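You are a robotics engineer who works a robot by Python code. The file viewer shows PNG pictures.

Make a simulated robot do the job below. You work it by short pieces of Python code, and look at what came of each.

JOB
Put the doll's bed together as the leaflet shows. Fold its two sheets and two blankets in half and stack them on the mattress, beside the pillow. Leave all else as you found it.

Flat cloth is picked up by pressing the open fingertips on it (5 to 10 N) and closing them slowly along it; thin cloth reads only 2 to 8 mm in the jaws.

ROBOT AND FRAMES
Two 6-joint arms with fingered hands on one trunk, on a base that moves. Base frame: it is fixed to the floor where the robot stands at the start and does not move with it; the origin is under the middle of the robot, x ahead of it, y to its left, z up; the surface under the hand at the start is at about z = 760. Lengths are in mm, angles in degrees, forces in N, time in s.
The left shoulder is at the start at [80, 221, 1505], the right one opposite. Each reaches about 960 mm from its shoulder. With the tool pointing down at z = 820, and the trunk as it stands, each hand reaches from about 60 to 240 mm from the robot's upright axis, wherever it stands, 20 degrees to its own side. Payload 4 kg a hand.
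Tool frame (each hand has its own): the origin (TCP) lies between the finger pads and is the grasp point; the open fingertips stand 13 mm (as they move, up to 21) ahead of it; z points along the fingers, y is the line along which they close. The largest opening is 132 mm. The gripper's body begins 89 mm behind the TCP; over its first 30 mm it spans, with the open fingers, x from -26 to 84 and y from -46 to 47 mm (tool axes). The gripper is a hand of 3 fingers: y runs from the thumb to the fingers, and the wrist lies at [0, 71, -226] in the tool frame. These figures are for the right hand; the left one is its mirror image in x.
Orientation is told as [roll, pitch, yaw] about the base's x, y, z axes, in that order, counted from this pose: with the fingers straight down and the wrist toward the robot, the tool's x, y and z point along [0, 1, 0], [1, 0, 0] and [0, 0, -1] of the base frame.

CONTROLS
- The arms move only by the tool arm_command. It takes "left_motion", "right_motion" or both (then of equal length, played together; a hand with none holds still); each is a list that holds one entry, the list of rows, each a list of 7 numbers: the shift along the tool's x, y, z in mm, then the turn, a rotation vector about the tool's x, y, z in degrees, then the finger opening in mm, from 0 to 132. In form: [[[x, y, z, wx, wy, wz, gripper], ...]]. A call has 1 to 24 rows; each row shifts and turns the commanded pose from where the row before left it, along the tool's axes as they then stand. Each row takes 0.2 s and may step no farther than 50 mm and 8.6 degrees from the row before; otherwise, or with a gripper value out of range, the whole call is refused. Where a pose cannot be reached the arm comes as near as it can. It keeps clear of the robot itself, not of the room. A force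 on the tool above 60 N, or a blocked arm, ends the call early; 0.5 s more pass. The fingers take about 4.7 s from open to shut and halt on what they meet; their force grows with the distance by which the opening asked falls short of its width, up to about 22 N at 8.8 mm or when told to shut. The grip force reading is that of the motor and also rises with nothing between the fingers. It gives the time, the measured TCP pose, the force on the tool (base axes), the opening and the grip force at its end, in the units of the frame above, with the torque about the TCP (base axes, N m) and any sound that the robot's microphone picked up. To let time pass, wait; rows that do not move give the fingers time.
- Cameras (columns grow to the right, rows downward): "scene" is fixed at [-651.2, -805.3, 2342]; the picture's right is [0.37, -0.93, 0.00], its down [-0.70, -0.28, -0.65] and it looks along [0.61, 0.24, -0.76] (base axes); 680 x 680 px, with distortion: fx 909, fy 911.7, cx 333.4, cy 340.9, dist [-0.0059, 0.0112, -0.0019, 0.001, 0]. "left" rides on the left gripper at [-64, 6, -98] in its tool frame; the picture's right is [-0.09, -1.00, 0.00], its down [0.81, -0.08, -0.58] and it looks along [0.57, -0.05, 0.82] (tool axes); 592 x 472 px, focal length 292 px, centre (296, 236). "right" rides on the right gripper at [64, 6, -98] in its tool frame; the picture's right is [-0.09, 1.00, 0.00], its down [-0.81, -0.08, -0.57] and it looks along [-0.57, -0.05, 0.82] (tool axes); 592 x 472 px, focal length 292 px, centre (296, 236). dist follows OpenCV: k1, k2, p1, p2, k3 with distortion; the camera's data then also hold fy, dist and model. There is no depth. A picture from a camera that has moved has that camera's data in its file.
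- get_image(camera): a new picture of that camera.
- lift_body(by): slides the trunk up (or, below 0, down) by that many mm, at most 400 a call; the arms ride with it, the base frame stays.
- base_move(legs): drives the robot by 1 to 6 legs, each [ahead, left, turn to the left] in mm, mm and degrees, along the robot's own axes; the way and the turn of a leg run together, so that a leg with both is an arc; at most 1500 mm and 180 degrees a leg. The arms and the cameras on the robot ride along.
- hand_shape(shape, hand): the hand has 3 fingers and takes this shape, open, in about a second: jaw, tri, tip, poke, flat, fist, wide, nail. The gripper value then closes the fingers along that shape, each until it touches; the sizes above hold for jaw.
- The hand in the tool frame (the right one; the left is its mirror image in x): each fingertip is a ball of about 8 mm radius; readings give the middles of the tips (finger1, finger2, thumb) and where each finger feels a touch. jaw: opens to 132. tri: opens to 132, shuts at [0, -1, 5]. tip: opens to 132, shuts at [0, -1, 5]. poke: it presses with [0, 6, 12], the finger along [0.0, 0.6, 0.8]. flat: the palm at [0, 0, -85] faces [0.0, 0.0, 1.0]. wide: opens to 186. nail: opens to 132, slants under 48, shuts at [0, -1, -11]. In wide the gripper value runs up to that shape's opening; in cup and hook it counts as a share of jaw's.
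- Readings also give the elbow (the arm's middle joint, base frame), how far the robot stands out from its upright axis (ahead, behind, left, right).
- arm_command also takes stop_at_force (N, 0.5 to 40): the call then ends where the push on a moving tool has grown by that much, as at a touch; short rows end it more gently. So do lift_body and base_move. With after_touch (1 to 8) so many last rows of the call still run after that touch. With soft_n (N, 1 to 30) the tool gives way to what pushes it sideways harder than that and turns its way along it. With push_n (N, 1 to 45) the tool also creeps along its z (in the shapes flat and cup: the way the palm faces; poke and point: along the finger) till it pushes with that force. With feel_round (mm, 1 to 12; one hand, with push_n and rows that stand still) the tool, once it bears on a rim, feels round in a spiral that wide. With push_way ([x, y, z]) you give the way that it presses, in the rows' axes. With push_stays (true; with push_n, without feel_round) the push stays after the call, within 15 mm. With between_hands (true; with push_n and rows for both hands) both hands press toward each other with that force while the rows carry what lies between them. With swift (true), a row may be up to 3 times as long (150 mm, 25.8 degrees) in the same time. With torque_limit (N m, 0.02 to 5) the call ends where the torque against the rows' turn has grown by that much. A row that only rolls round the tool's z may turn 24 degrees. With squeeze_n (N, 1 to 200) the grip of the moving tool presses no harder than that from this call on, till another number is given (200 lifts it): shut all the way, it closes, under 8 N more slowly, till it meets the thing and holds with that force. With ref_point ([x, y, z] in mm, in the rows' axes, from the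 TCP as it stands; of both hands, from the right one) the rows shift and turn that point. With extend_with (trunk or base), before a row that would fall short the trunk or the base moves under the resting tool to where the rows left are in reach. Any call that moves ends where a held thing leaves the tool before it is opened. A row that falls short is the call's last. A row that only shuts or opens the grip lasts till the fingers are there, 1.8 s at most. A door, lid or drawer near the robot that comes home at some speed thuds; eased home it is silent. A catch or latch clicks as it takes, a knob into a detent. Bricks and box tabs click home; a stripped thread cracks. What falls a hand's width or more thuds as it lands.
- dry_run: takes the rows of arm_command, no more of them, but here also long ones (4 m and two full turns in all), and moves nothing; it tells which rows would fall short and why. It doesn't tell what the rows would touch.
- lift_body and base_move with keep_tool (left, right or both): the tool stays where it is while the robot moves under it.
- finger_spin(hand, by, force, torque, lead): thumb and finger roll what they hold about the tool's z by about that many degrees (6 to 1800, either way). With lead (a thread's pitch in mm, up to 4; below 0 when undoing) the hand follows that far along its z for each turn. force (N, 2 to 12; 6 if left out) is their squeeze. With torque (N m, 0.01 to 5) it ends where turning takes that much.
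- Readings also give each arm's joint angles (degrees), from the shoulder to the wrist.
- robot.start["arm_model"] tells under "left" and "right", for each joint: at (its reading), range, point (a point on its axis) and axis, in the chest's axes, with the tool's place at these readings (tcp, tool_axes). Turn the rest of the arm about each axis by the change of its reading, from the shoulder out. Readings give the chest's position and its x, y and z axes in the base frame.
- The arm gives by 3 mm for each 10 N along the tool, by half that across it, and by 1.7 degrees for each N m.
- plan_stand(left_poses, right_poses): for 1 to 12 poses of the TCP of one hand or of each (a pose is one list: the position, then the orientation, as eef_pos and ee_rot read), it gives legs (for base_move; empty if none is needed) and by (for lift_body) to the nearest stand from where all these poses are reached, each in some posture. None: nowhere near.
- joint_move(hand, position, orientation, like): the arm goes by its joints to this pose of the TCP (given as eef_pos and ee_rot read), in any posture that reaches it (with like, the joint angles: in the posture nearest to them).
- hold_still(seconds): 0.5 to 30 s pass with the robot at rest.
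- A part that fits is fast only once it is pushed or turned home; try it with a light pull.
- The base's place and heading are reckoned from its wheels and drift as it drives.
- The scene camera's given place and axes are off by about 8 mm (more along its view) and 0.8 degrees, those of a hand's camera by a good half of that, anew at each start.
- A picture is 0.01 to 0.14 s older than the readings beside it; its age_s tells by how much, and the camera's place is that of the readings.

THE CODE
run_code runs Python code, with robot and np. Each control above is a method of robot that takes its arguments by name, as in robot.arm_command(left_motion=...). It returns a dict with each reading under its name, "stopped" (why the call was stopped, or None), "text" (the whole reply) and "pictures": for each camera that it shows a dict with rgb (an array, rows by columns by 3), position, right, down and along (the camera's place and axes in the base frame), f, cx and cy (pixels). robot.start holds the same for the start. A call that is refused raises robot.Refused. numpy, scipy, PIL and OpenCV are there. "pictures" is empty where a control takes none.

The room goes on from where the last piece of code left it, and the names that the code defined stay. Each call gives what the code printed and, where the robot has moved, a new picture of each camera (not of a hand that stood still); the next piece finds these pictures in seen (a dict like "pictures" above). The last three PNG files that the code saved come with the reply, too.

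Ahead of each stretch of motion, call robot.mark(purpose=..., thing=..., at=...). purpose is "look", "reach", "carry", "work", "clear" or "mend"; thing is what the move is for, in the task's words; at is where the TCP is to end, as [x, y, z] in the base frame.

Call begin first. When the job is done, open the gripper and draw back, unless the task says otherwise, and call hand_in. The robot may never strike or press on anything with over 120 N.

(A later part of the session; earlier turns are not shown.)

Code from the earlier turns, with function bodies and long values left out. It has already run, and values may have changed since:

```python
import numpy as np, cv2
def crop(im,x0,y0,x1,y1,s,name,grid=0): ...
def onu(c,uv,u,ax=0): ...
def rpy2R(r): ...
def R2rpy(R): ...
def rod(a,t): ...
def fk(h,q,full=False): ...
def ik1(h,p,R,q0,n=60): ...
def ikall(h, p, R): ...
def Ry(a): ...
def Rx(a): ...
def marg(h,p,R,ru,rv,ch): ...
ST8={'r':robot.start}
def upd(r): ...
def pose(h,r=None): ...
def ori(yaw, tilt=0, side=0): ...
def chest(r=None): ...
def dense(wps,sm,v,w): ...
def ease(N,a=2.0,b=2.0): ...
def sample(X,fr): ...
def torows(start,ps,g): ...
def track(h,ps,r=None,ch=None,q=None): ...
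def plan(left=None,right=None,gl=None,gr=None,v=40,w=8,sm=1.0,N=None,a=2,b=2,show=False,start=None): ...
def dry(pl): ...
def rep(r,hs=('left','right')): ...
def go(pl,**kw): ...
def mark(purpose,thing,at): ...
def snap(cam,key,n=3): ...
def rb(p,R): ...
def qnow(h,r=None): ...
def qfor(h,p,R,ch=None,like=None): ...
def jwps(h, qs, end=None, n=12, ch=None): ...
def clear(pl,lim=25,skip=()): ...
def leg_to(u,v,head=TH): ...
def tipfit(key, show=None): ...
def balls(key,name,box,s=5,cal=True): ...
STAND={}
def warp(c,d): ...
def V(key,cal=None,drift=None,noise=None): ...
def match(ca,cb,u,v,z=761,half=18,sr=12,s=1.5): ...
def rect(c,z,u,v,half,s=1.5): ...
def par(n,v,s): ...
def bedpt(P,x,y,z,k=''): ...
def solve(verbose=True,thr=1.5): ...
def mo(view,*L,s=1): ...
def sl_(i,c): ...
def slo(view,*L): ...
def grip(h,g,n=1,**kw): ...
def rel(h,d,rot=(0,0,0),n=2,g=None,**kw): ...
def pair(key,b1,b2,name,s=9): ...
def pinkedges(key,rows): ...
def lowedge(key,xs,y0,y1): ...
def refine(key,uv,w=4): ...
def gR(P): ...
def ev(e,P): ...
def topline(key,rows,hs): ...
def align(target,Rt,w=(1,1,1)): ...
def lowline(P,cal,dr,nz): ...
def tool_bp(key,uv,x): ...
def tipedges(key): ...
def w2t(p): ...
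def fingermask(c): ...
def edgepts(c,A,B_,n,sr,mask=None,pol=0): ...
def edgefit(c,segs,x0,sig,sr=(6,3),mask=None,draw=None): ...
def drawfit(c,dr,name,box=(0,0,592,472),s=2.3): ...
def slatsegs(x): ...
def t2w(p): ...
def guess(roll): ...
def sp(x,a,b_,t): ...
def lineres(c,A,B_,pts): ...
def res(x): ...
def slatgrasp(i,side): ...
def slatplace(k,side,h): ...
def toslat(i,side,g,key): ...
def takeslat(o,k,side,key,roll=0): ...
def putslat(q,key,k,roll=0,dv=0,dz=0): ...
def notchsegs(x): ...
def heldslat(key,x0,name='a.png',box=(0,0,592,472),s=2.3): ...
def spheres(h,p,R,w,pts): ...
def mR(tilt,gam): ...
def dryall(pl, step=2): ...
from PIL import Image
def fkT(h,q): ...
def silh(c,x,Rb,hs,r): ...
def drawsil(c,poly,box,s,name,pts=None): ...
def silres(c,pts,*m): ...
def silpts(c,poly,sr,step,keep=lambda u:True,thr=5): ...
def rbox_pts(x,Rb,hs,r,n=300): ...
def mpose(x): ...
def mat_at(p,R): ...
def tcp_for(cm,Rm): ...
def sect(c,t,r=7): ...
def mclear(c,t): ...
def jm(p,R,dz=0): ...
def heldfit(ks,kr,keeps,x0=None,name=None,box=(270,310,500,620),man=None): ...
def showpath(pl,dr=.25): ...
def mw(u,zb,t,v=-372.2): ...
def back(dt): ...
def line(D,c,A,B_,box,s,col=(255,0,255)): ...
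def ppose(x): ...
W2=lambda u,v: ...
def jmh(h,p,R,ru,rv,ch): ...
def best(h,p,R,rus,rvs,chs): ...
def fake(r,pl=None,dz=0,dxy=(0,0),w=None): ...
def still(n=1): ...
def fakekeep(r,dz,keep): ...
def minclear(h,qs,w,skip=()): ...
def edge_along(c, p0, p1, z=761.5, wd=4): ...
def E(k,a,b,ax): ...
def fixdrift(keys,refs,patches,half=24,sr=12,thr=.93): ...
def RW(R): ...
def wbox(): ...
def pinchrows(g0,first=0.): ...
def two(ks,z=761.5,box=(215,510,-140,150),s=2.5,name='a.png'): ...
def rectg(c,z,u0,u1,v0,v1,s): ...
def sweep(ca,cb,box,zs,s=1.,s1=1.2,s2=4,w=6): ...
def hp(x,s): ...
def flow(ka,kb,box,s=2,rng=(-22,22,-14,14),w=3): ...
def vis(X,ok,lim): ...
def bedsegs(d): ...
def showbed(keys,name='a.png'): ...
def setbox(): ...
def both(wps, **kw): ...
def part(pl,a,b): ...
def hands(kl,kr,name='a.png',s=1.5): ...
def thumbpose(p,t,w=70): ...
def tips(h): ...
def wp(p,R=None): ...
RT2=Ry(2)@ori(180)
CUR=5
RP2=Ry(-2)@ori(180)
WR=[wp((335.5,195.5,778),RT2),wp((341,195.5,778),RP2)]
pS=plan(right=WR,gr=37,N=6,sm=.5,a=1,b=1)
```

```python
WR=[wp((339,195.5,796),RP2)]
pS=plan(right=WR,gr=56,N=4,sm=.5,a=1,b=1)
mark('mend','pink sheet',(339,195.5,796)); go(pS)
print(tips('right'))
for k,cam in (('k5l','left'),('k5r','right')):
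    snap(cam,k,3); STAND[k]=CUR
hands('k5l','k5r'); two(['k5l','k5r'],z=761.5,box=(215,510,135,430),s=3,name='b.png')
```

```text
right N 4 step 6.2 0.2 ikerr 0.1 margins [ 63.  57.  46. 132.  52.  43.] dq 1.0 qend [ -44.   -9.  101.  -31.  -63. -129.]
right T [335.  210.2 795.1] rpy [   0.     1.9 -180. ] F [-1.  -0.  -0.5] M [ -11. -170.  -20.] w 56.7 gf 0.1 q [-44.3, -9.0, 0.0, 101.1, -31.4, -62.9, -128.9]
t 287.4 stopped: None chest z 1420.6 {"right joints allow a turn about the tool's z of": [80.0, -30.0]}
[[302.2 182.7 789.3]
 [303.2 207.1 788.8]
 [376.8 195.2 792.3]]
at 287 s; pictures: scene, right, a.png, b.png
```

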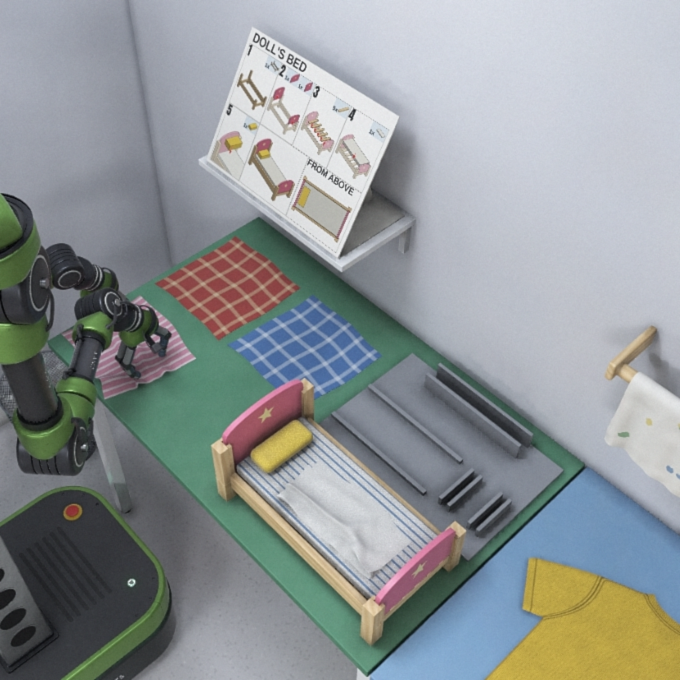

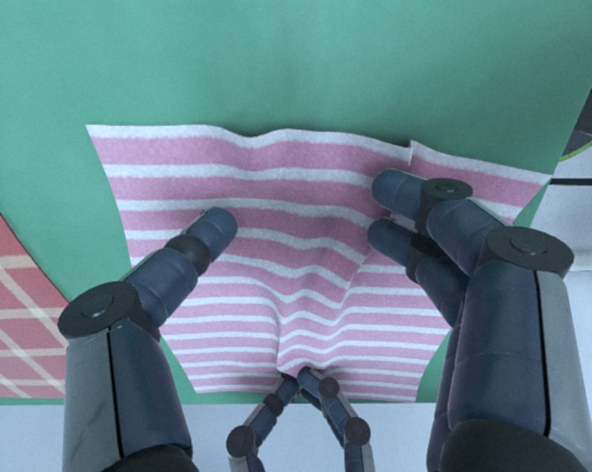

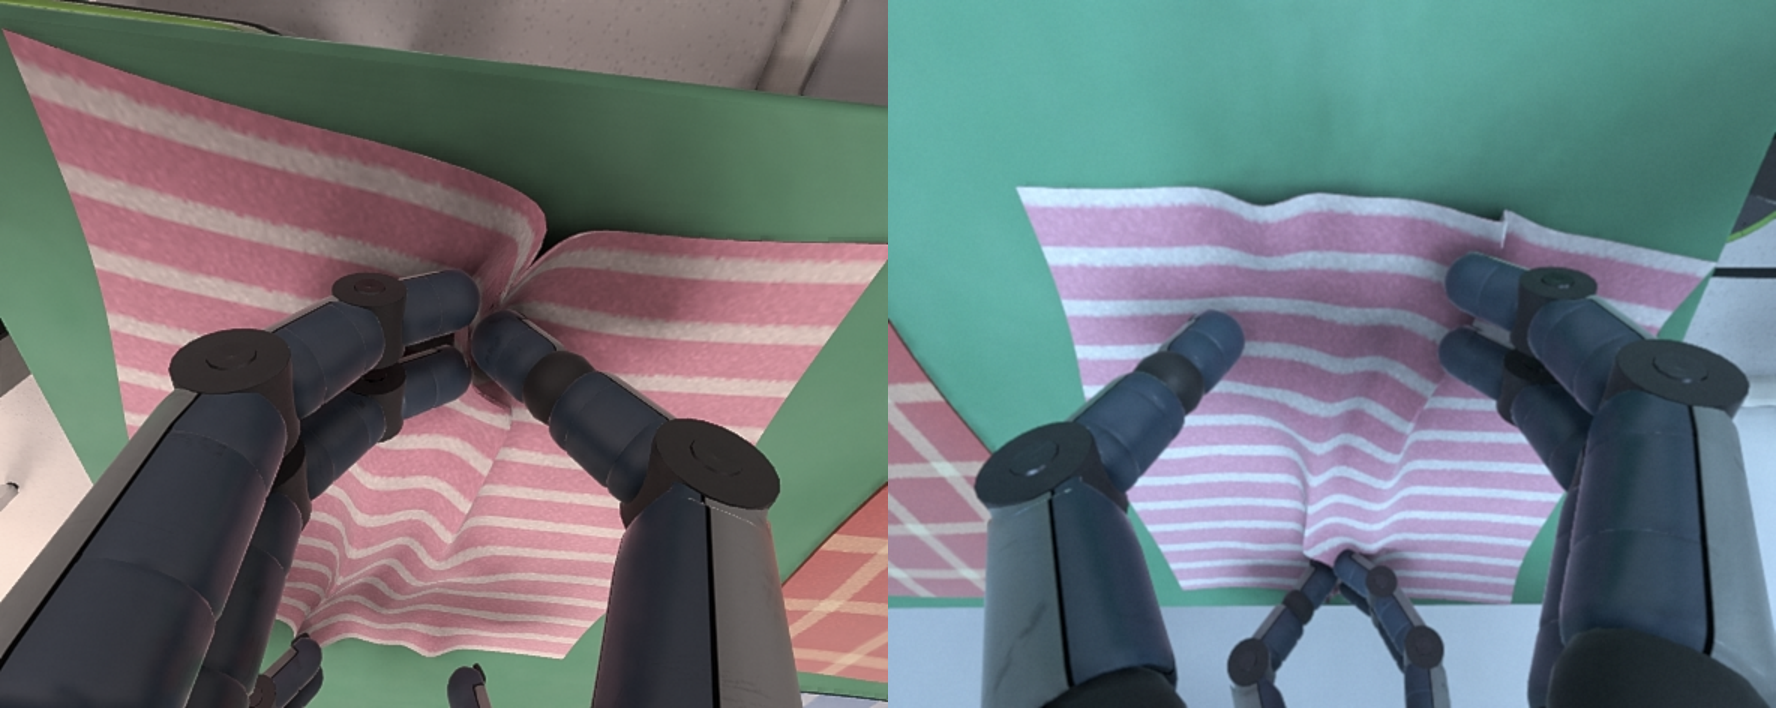

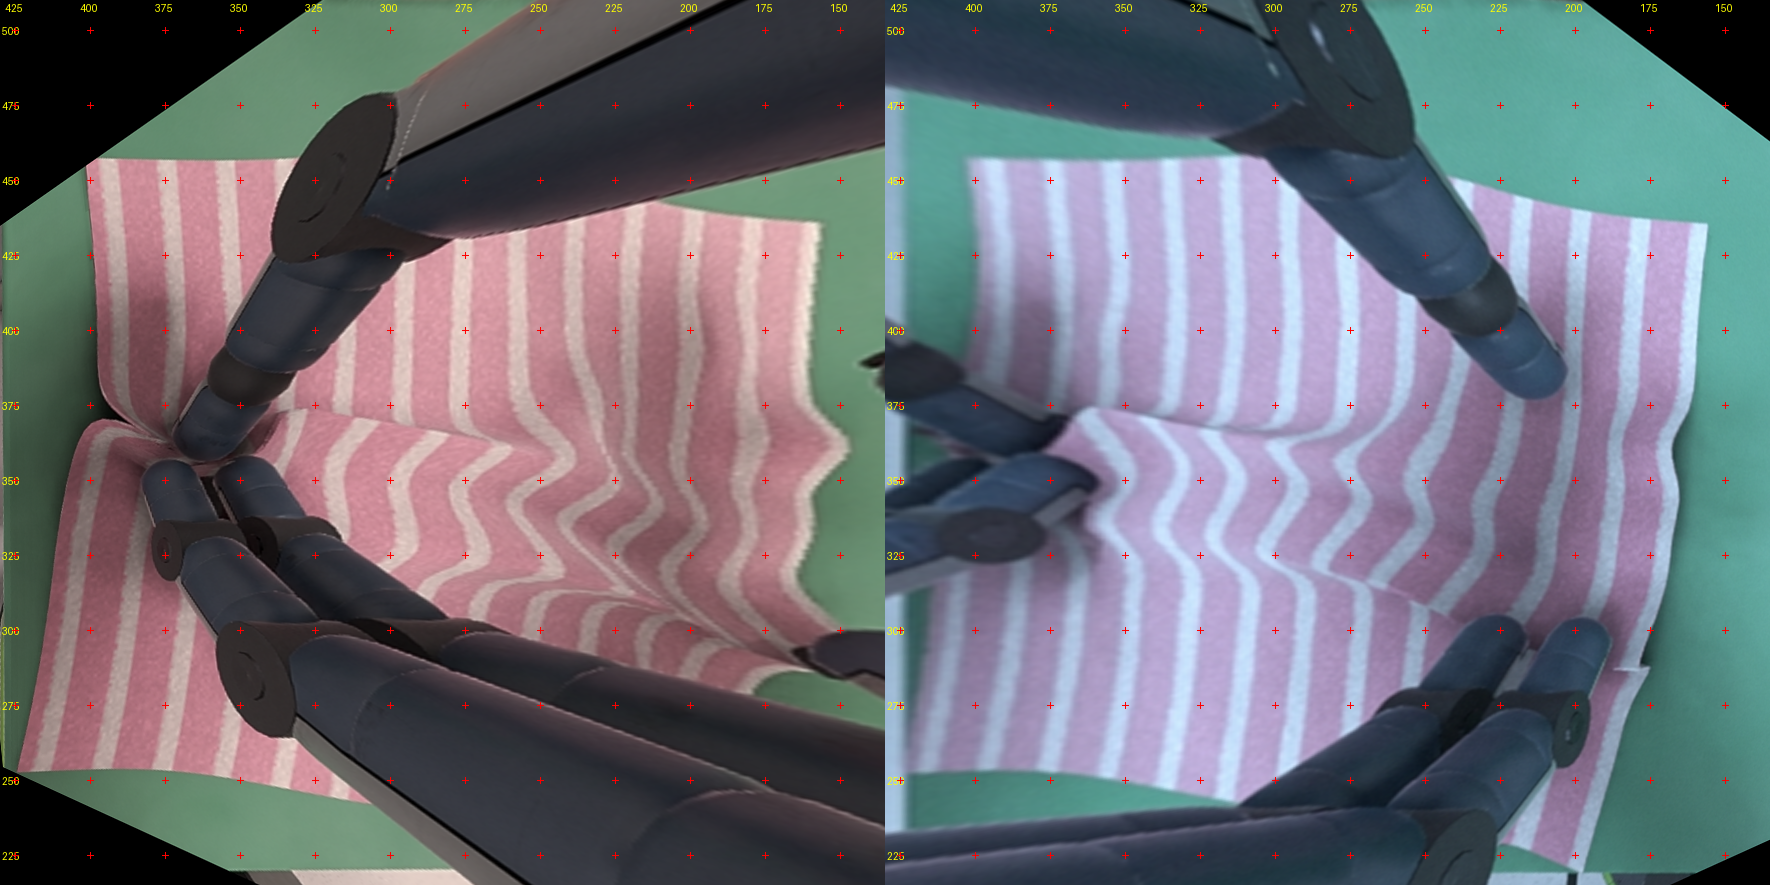

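```python
for k,cam in (('k5l','left'),('k5r','right'),('k5s','scene')):
    snap(cam,k,6); STAND[k]=CUR
a=crop(V('k5l')['rgb'],150,330,400,472,4,None); b=crop(V('k5r')['rgb'],320,110,570,320,4,None)
I=Image.new('RGB',(2000,840)); I.paste(a,(0,0)); I.paste(b,(1000,0)); I.save('a.png')
crop(V('k5s')['rgb'],70,310,210,420,8,'b.png')
```

```text
at 287 s; pictures: a.png, b.png
```

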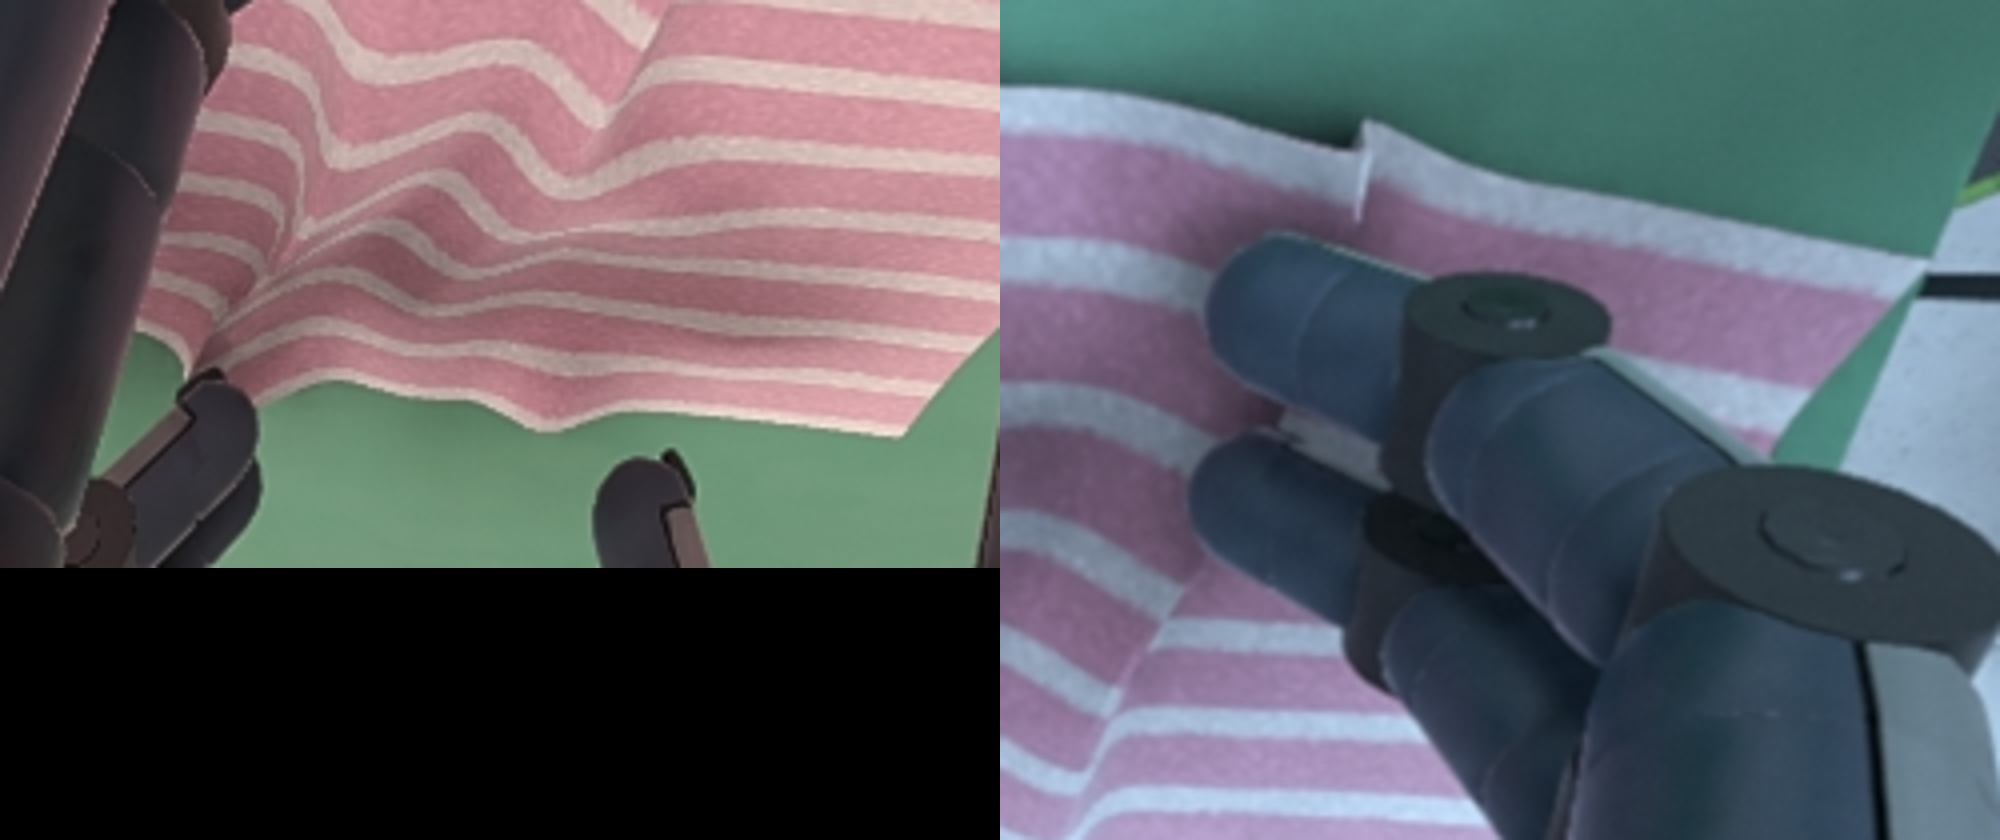

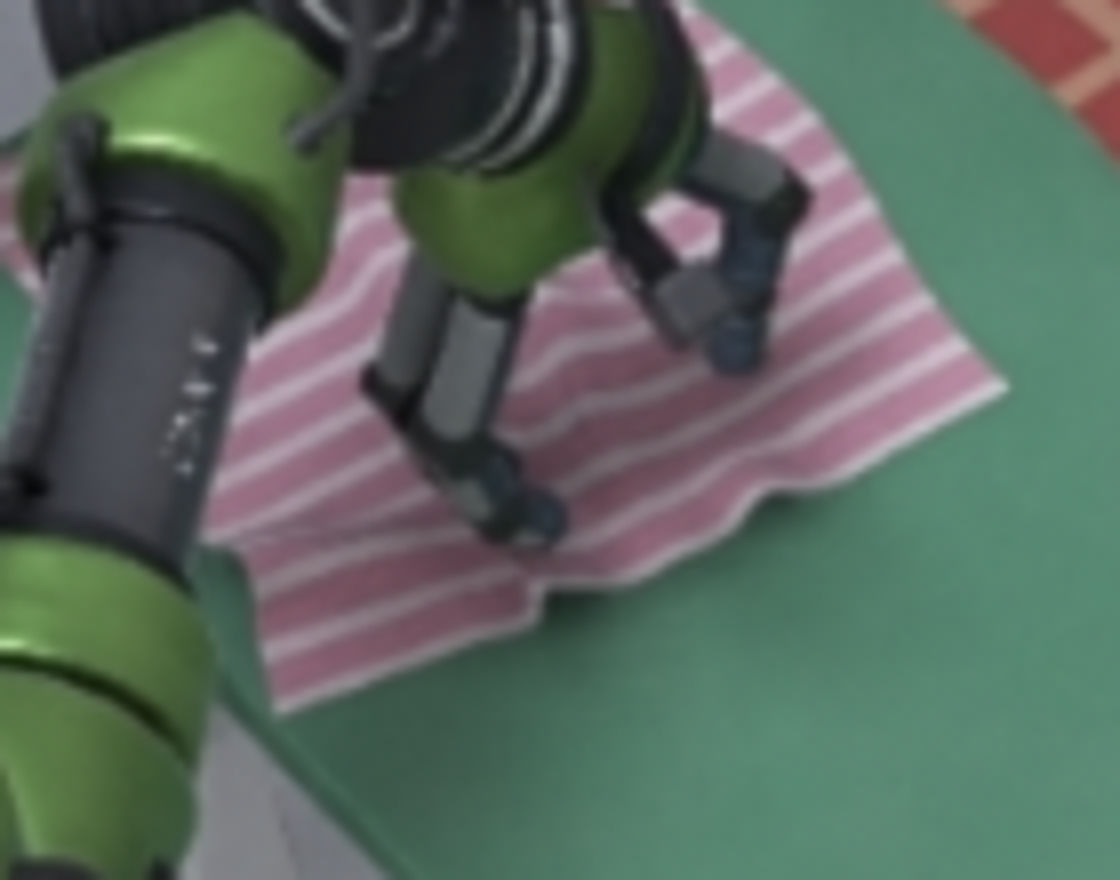

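```python
RT3=Ry(3)@ori(180)
WR=[wp((325,198,801),ori(180)),wp((293,204,797),RT3),wp((285.5,205,780.5),RT3)]
pS=plan(right=WR,gr=88,N=7,sm=.7,a=1,b=2)
mark('mend','pink sheet',(312,205,776)); go(pS)
print(tips('right'))
p,R=pose('right'); d=R.T@(RW(np.eye(3))@np.array([1.,0,0]))
rows=[[0,0,1.5,0,0,0,88],[0,0,.5,0,0,0,88],[0,0,0,0,0,0,88]]+[list(d*s)+[0,0,0,88] for s in (2.5,5.5,6.5,6,4.5,2)]+[[0,0,0,0,0,0,88]]
r=upd(robot.arm_command(right_motion=[rows],push_n=5)); rep(r,['right']); print(tips('right'))
for k,cam in (('k6l','left'),('k6r','right')):
    snap(cam,k,3); STAND[k]=CUR
hands('k6l','k6r'); two(['k6l','k6r'],z=761.5,box=(200,495,135,430),s=3,name='b.png')
```

```text
right N 7 step 11.6 1.3 ikerr 0.2 margins [ 57.  55.  44. 133.  47.  43.] dq 2.0 qend [ -50.  -11.  101.  -30.  -67. -125.]
right T [282.3 219.4 780.6] rpy [  -0.4   -2.6 -179.6] F [-0.3  0.2  0.1] M [-33. -48.   0.] w 86.8 gf 0.1 q [-49.8, -11.7, 0.0, 102.0, -29.8, -66.6, -124.5]
t 289.1 stopped: None chest z 1420.7 {"right joints allow a turn about the tool's z of": [80.0, -30.0]}
[[233.8 192.2 778.6]
 [234.  216.6 777.9]
 [338.9 204.4 774.4]]
right T [307.7 220.6 775.6] rpy [  -0.4   -2.1 -179.6] F [-4.6 -0.   5.1] M [ -31. -442.  -10.] w 88.4 gf 0.0 q [-46.7, -9.1, 0.0, 98.6, -29.1, -64.0, -126.9]
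t 291.4 stopped: None chest z 1420.7 {'right_touch': [None, None, [3.4, -59.1, 13.2]], "right joints allow a turn about the tool's z of": [80.0, -30.0]}
[[259.3 193.3 773.1]
 [259.5 217.7 772.4]
 [364.4 205.6 769.9]]
at 291 s; pictures: scene, right, a.png, b.png
```

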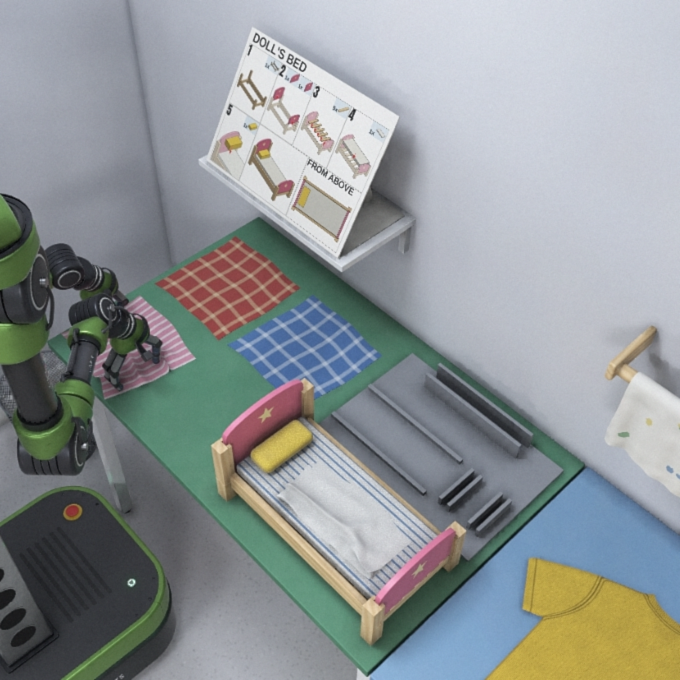

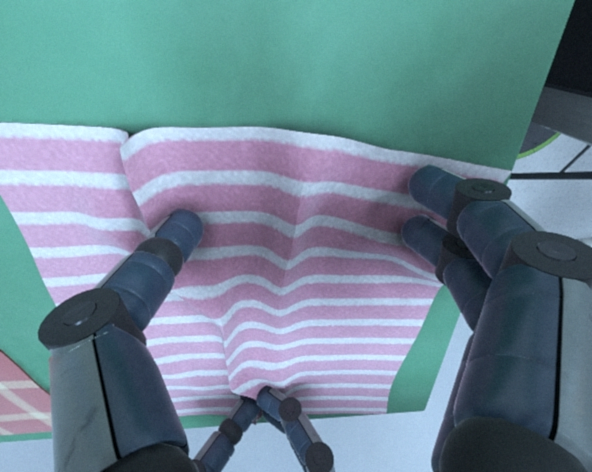

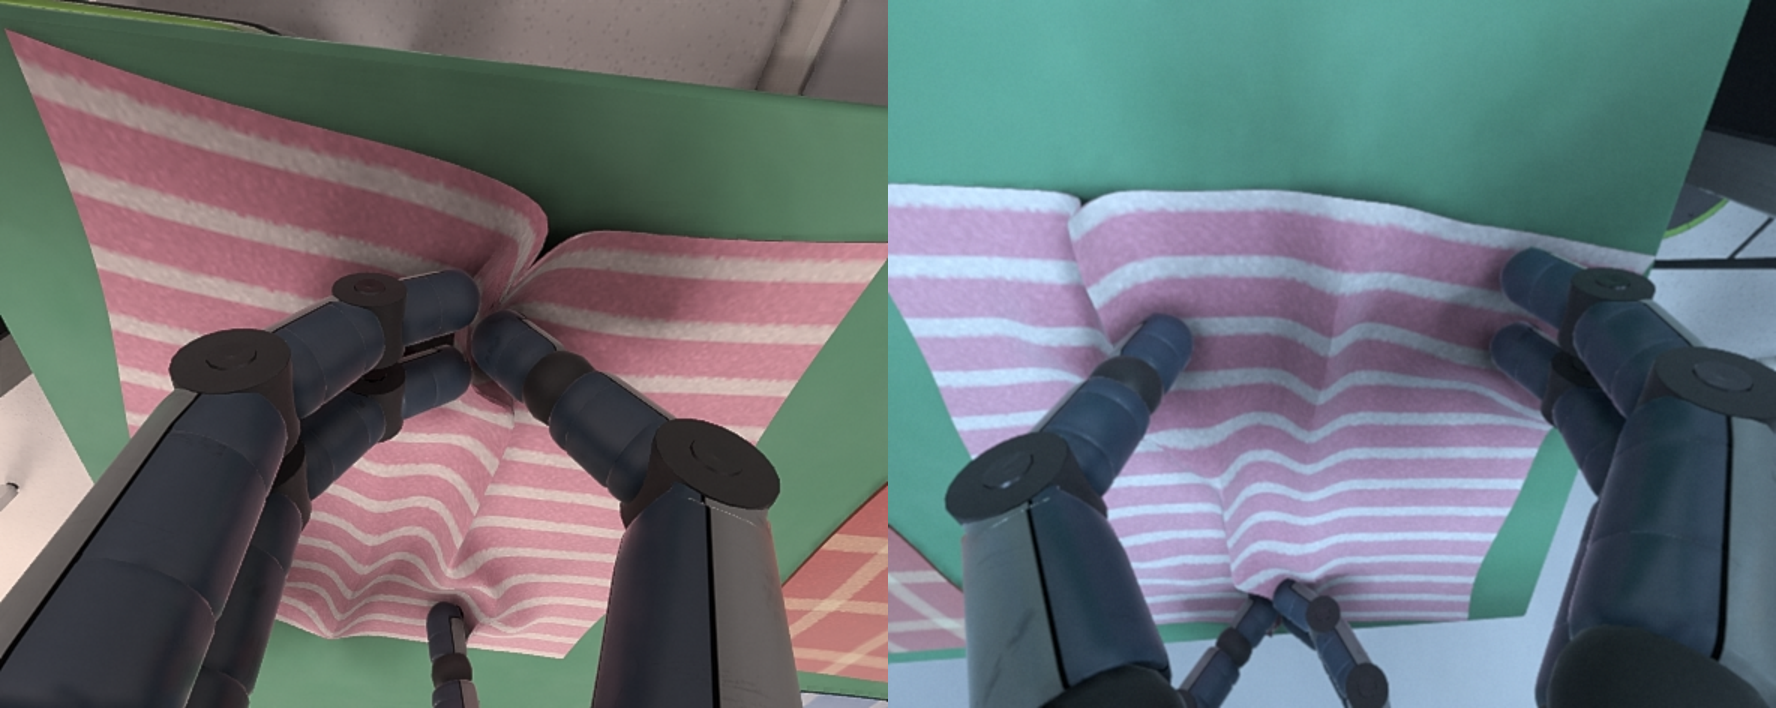

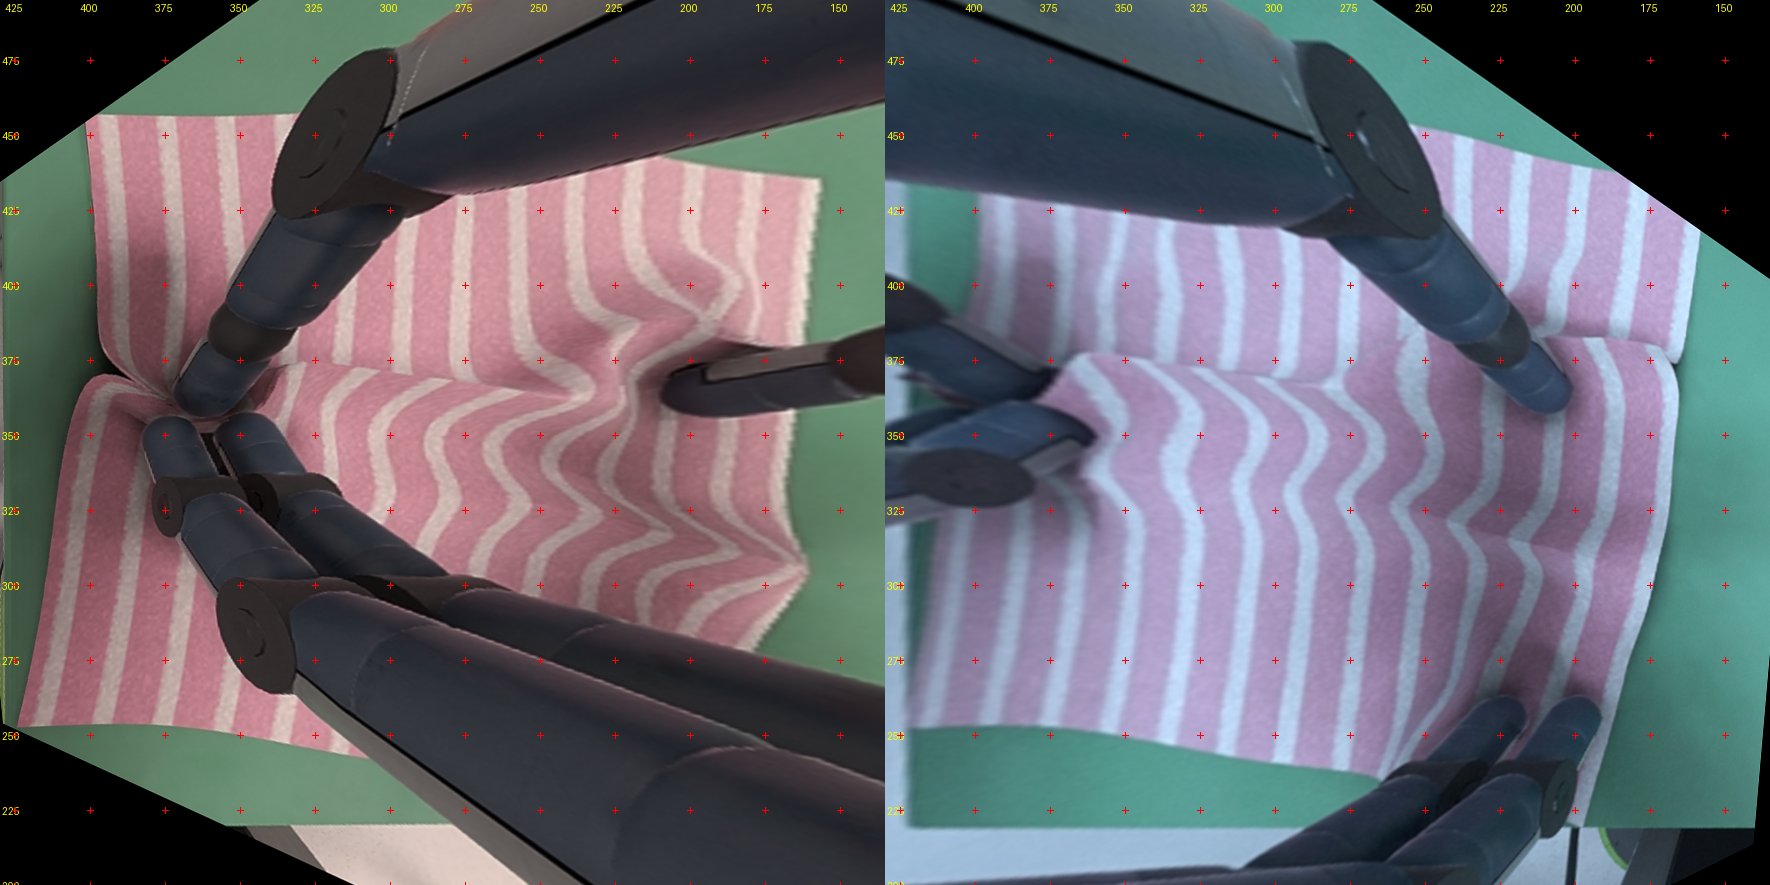

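```python
mark('work','pink sheet',(312,205,775))
grip('right',0,1)
print(tips('left'),tips('right'))
for k,cam in (('k7l','left'),('k7r','right')):
    snap(cam,k,3); STAND[k]=CUR
hands('k7l','k7r'); two(['k7l','k7r'],z=761.5,box=(200,495,135,430),s=3,name='b.png')
```

```text
right T [308.5 220.3 773.3] rpy [  -0.4   -2.6 -179.6] F [-0.3  0.4 -0.2] M [   3. -152.   10.] w 9.9 gf 22.3 q [-46.4, -8.9, 0.0, 98.2, -28.7, -64.0, -127.3]
t 295.6 stopped: None chest z 1420.6 {'left_mean force': [0.47, -0.55, 1.39], 'right_mean force': [-0.51, 0.0, 3.35], "right joints allow a turn about the tool's z of": [80.0, -30.0]}
[[[12.5, -12.8, -1.9], [-11.7, -13.1, -1.6], [0.1, -19.8, 0.4]]]
[[347.9 379.  770.9]
 [349.  355.7 771.1]
 [364.  367.3 770.9]] [[325.4 192.8 774.5]
 [325.6 217.  774.4]
 [332.2 205.3 772. ]]
at 296 s; pictures: scene, right, a.png, b.png
```

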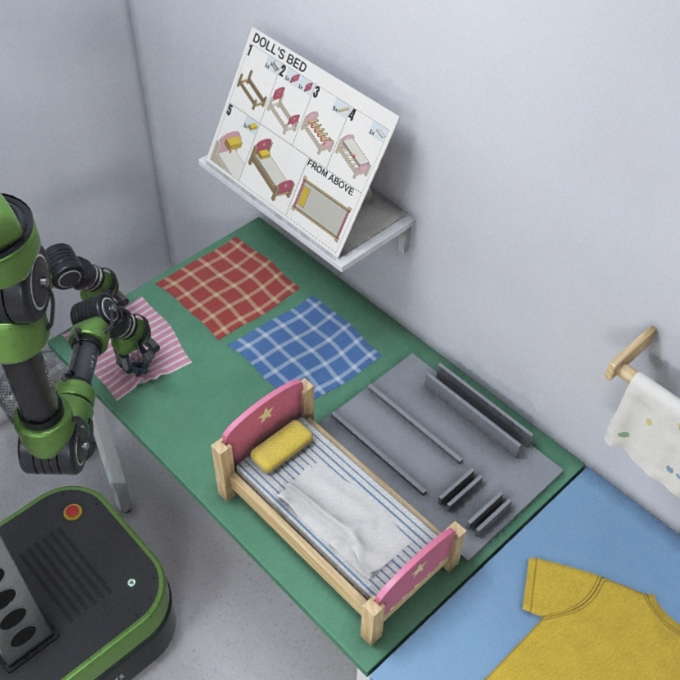

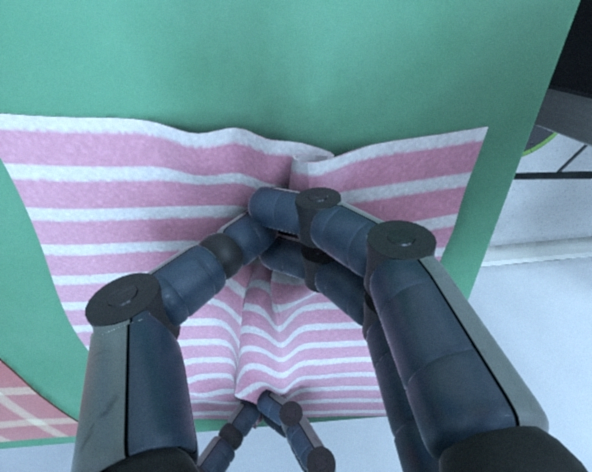

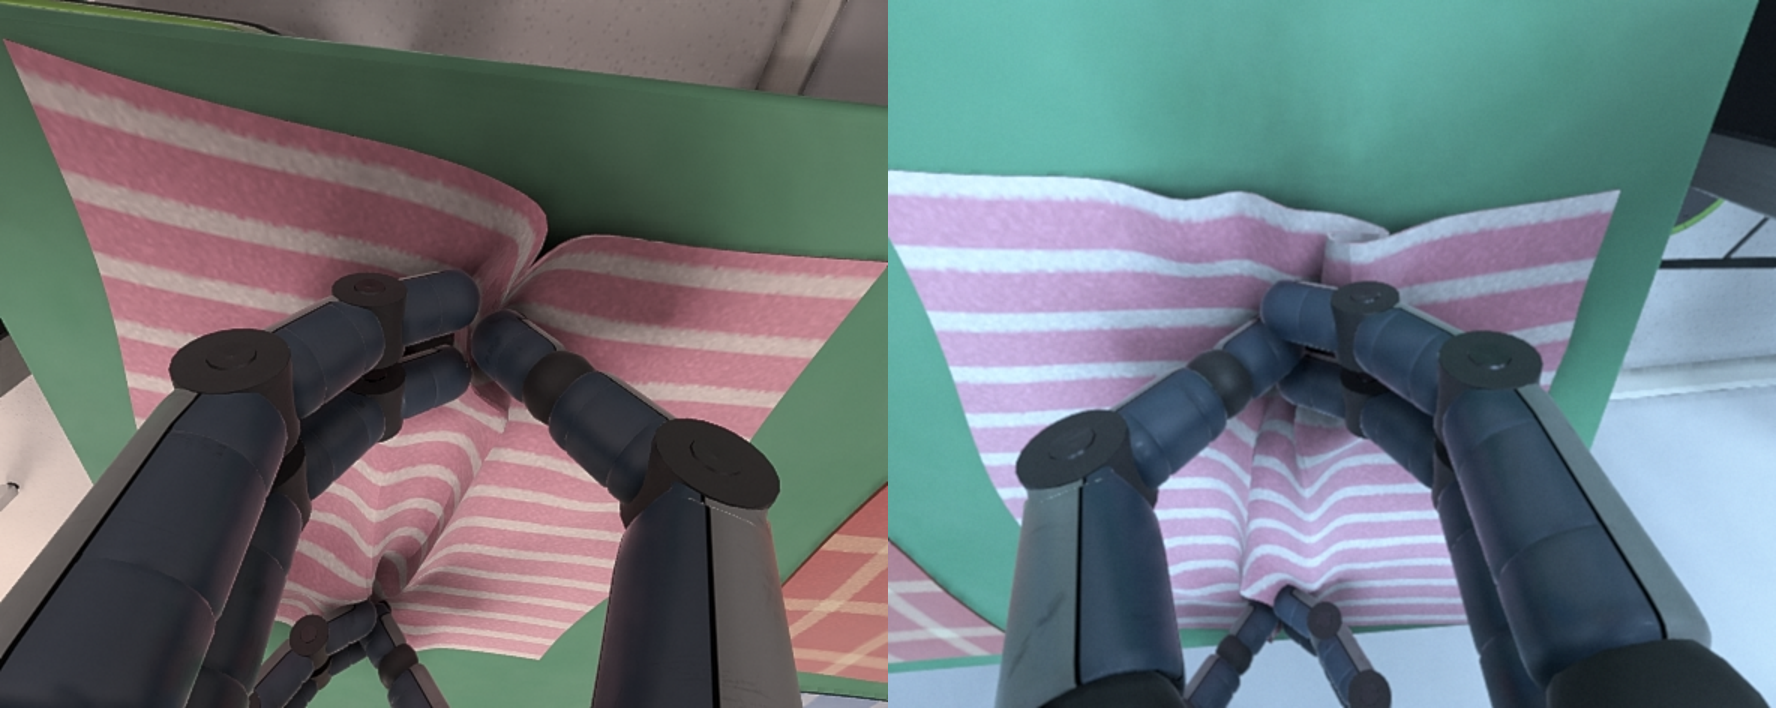

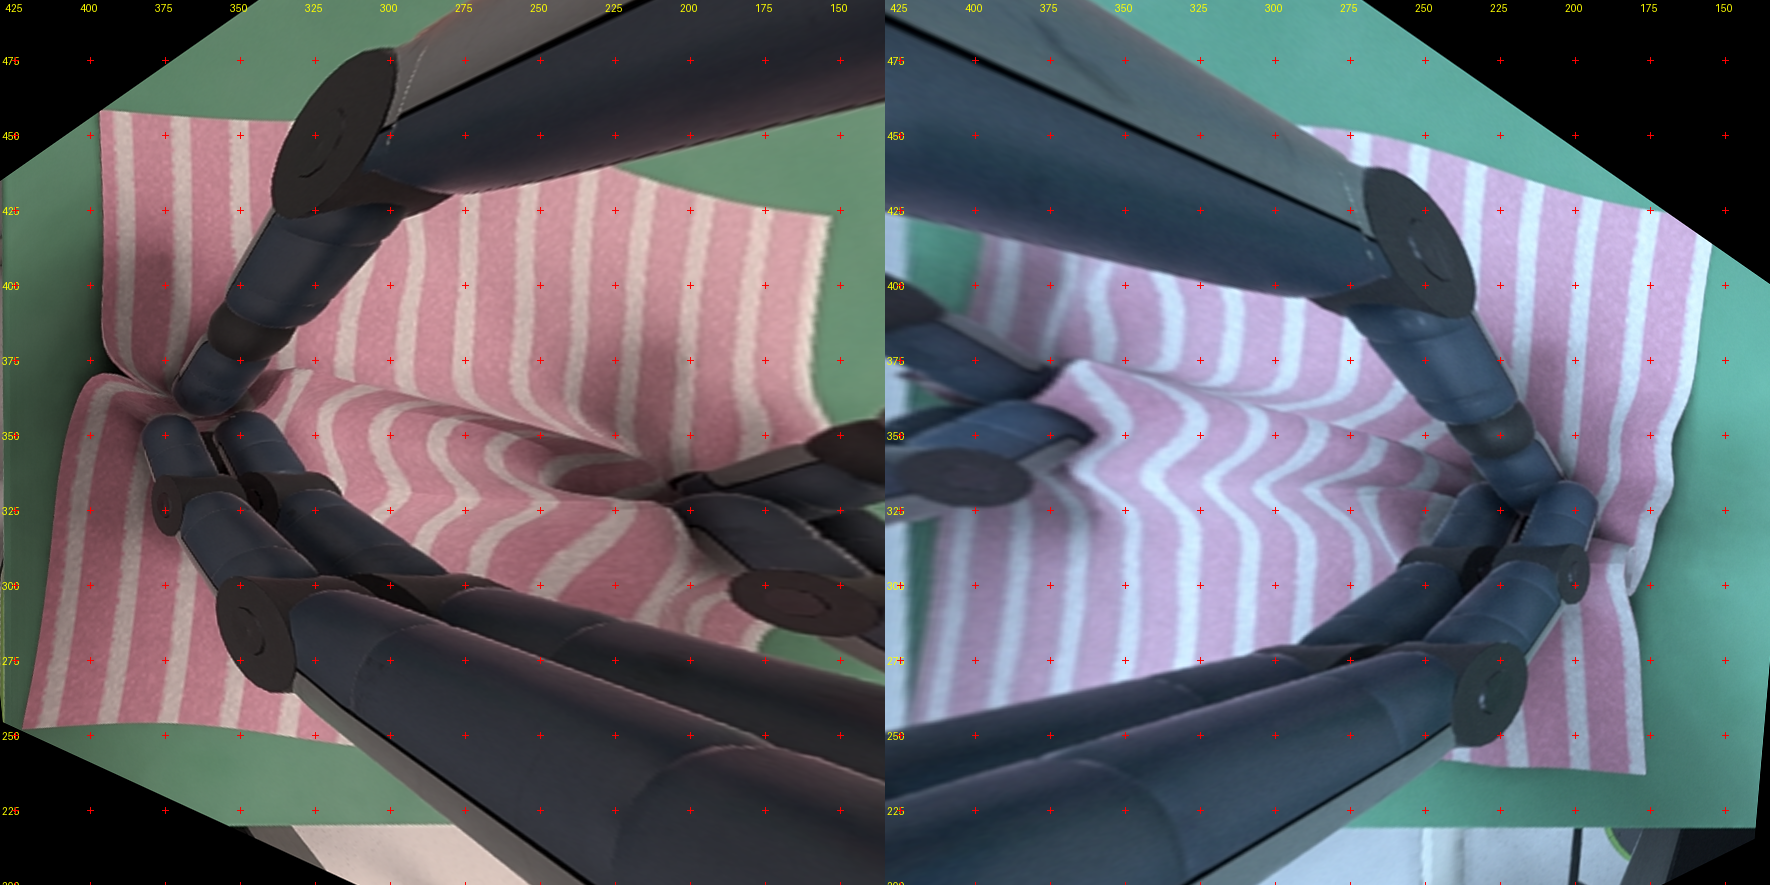

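```python
WL=[wp((342.5,367,785),RT2),wp((342,366,810),RT2)]
WR=[wp((312,205,785),RT3),wp((316,202,810),RT3)]
pS=plan(left=WL,right=WR,gl=0,gr=0,N=5,sm=.7,a=2,b=1)
mark('carry','pink sheet',(316,202,810)); go(pS)
print(ST8['r']['left_fingertips'],ST8['r']['right_fingertips'])
for k,cam in (('k8l','left'),('k8r','right')):
    snap(cam,k,3); STAND[k]=CUR
hands('k8l','k8r'); two(['k8l','k8r'],z=761.5,box=(200,495,135,430),s=3,name='b.png')
```

```text
left N 5 step 10.5 0.1 ikerr 0.2 margins [ 97.  47.  34. 155.  59.   5.] dq 2.0 qend [ -10.  -19.  113.   -8.  -56. -167.]
right N 5 step 10.6 0.3 ikerr 0.2 margins [ 61.  57.  43. 136.  45.  40.] dq 2.0 qend [ -45.   -9.  104.  -27.  -70. -132.]
left T [337.5 381.4 799.3] rpy [  0.   -1.9 179.9] F [ 0.7 -0.3 -0.9] M [ 54. 123.  10.] w 9.9 gf 22.6 q [-10.5, -19.9, 0.0, 111.6, -8.1, -54.3, -166.9]
right T [310.8 218.  799.5] rpy [   0.    -3.  -179.6] F [-0.2 -0.5 -0.5] M [ 79. -30. -10.] w 4.7 gf 0.0 q [-45.8, -8.9, 0.0, 102.6, -27.3, -68.1, -130.4]
t 297.0 stopped: stopped in row 4 (right hand): the held thing left the tool; the commanded pose is now the measured one chest z 1420.6 {"left joints allow a turn about the tool's z of": [0.0, -100.0], "right joints allow a turn about the tool's z of": [70.0, -30.0], 'stopped in row 4 (right hand)': 'the held thing left the tool; the commanded pose is now the measured one'}
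[[-11.8, -5.6, 2.1], [11.5, -6.6, 1.9], [-0.1, -21.6, 1.6]] [[12.3, 1.8, 5.2], [-11.7, 1.9, 5.3], [0.2, -19.7, 4.0]]
at 297 s; pictures: scene, right, left, a.png, b.png
```

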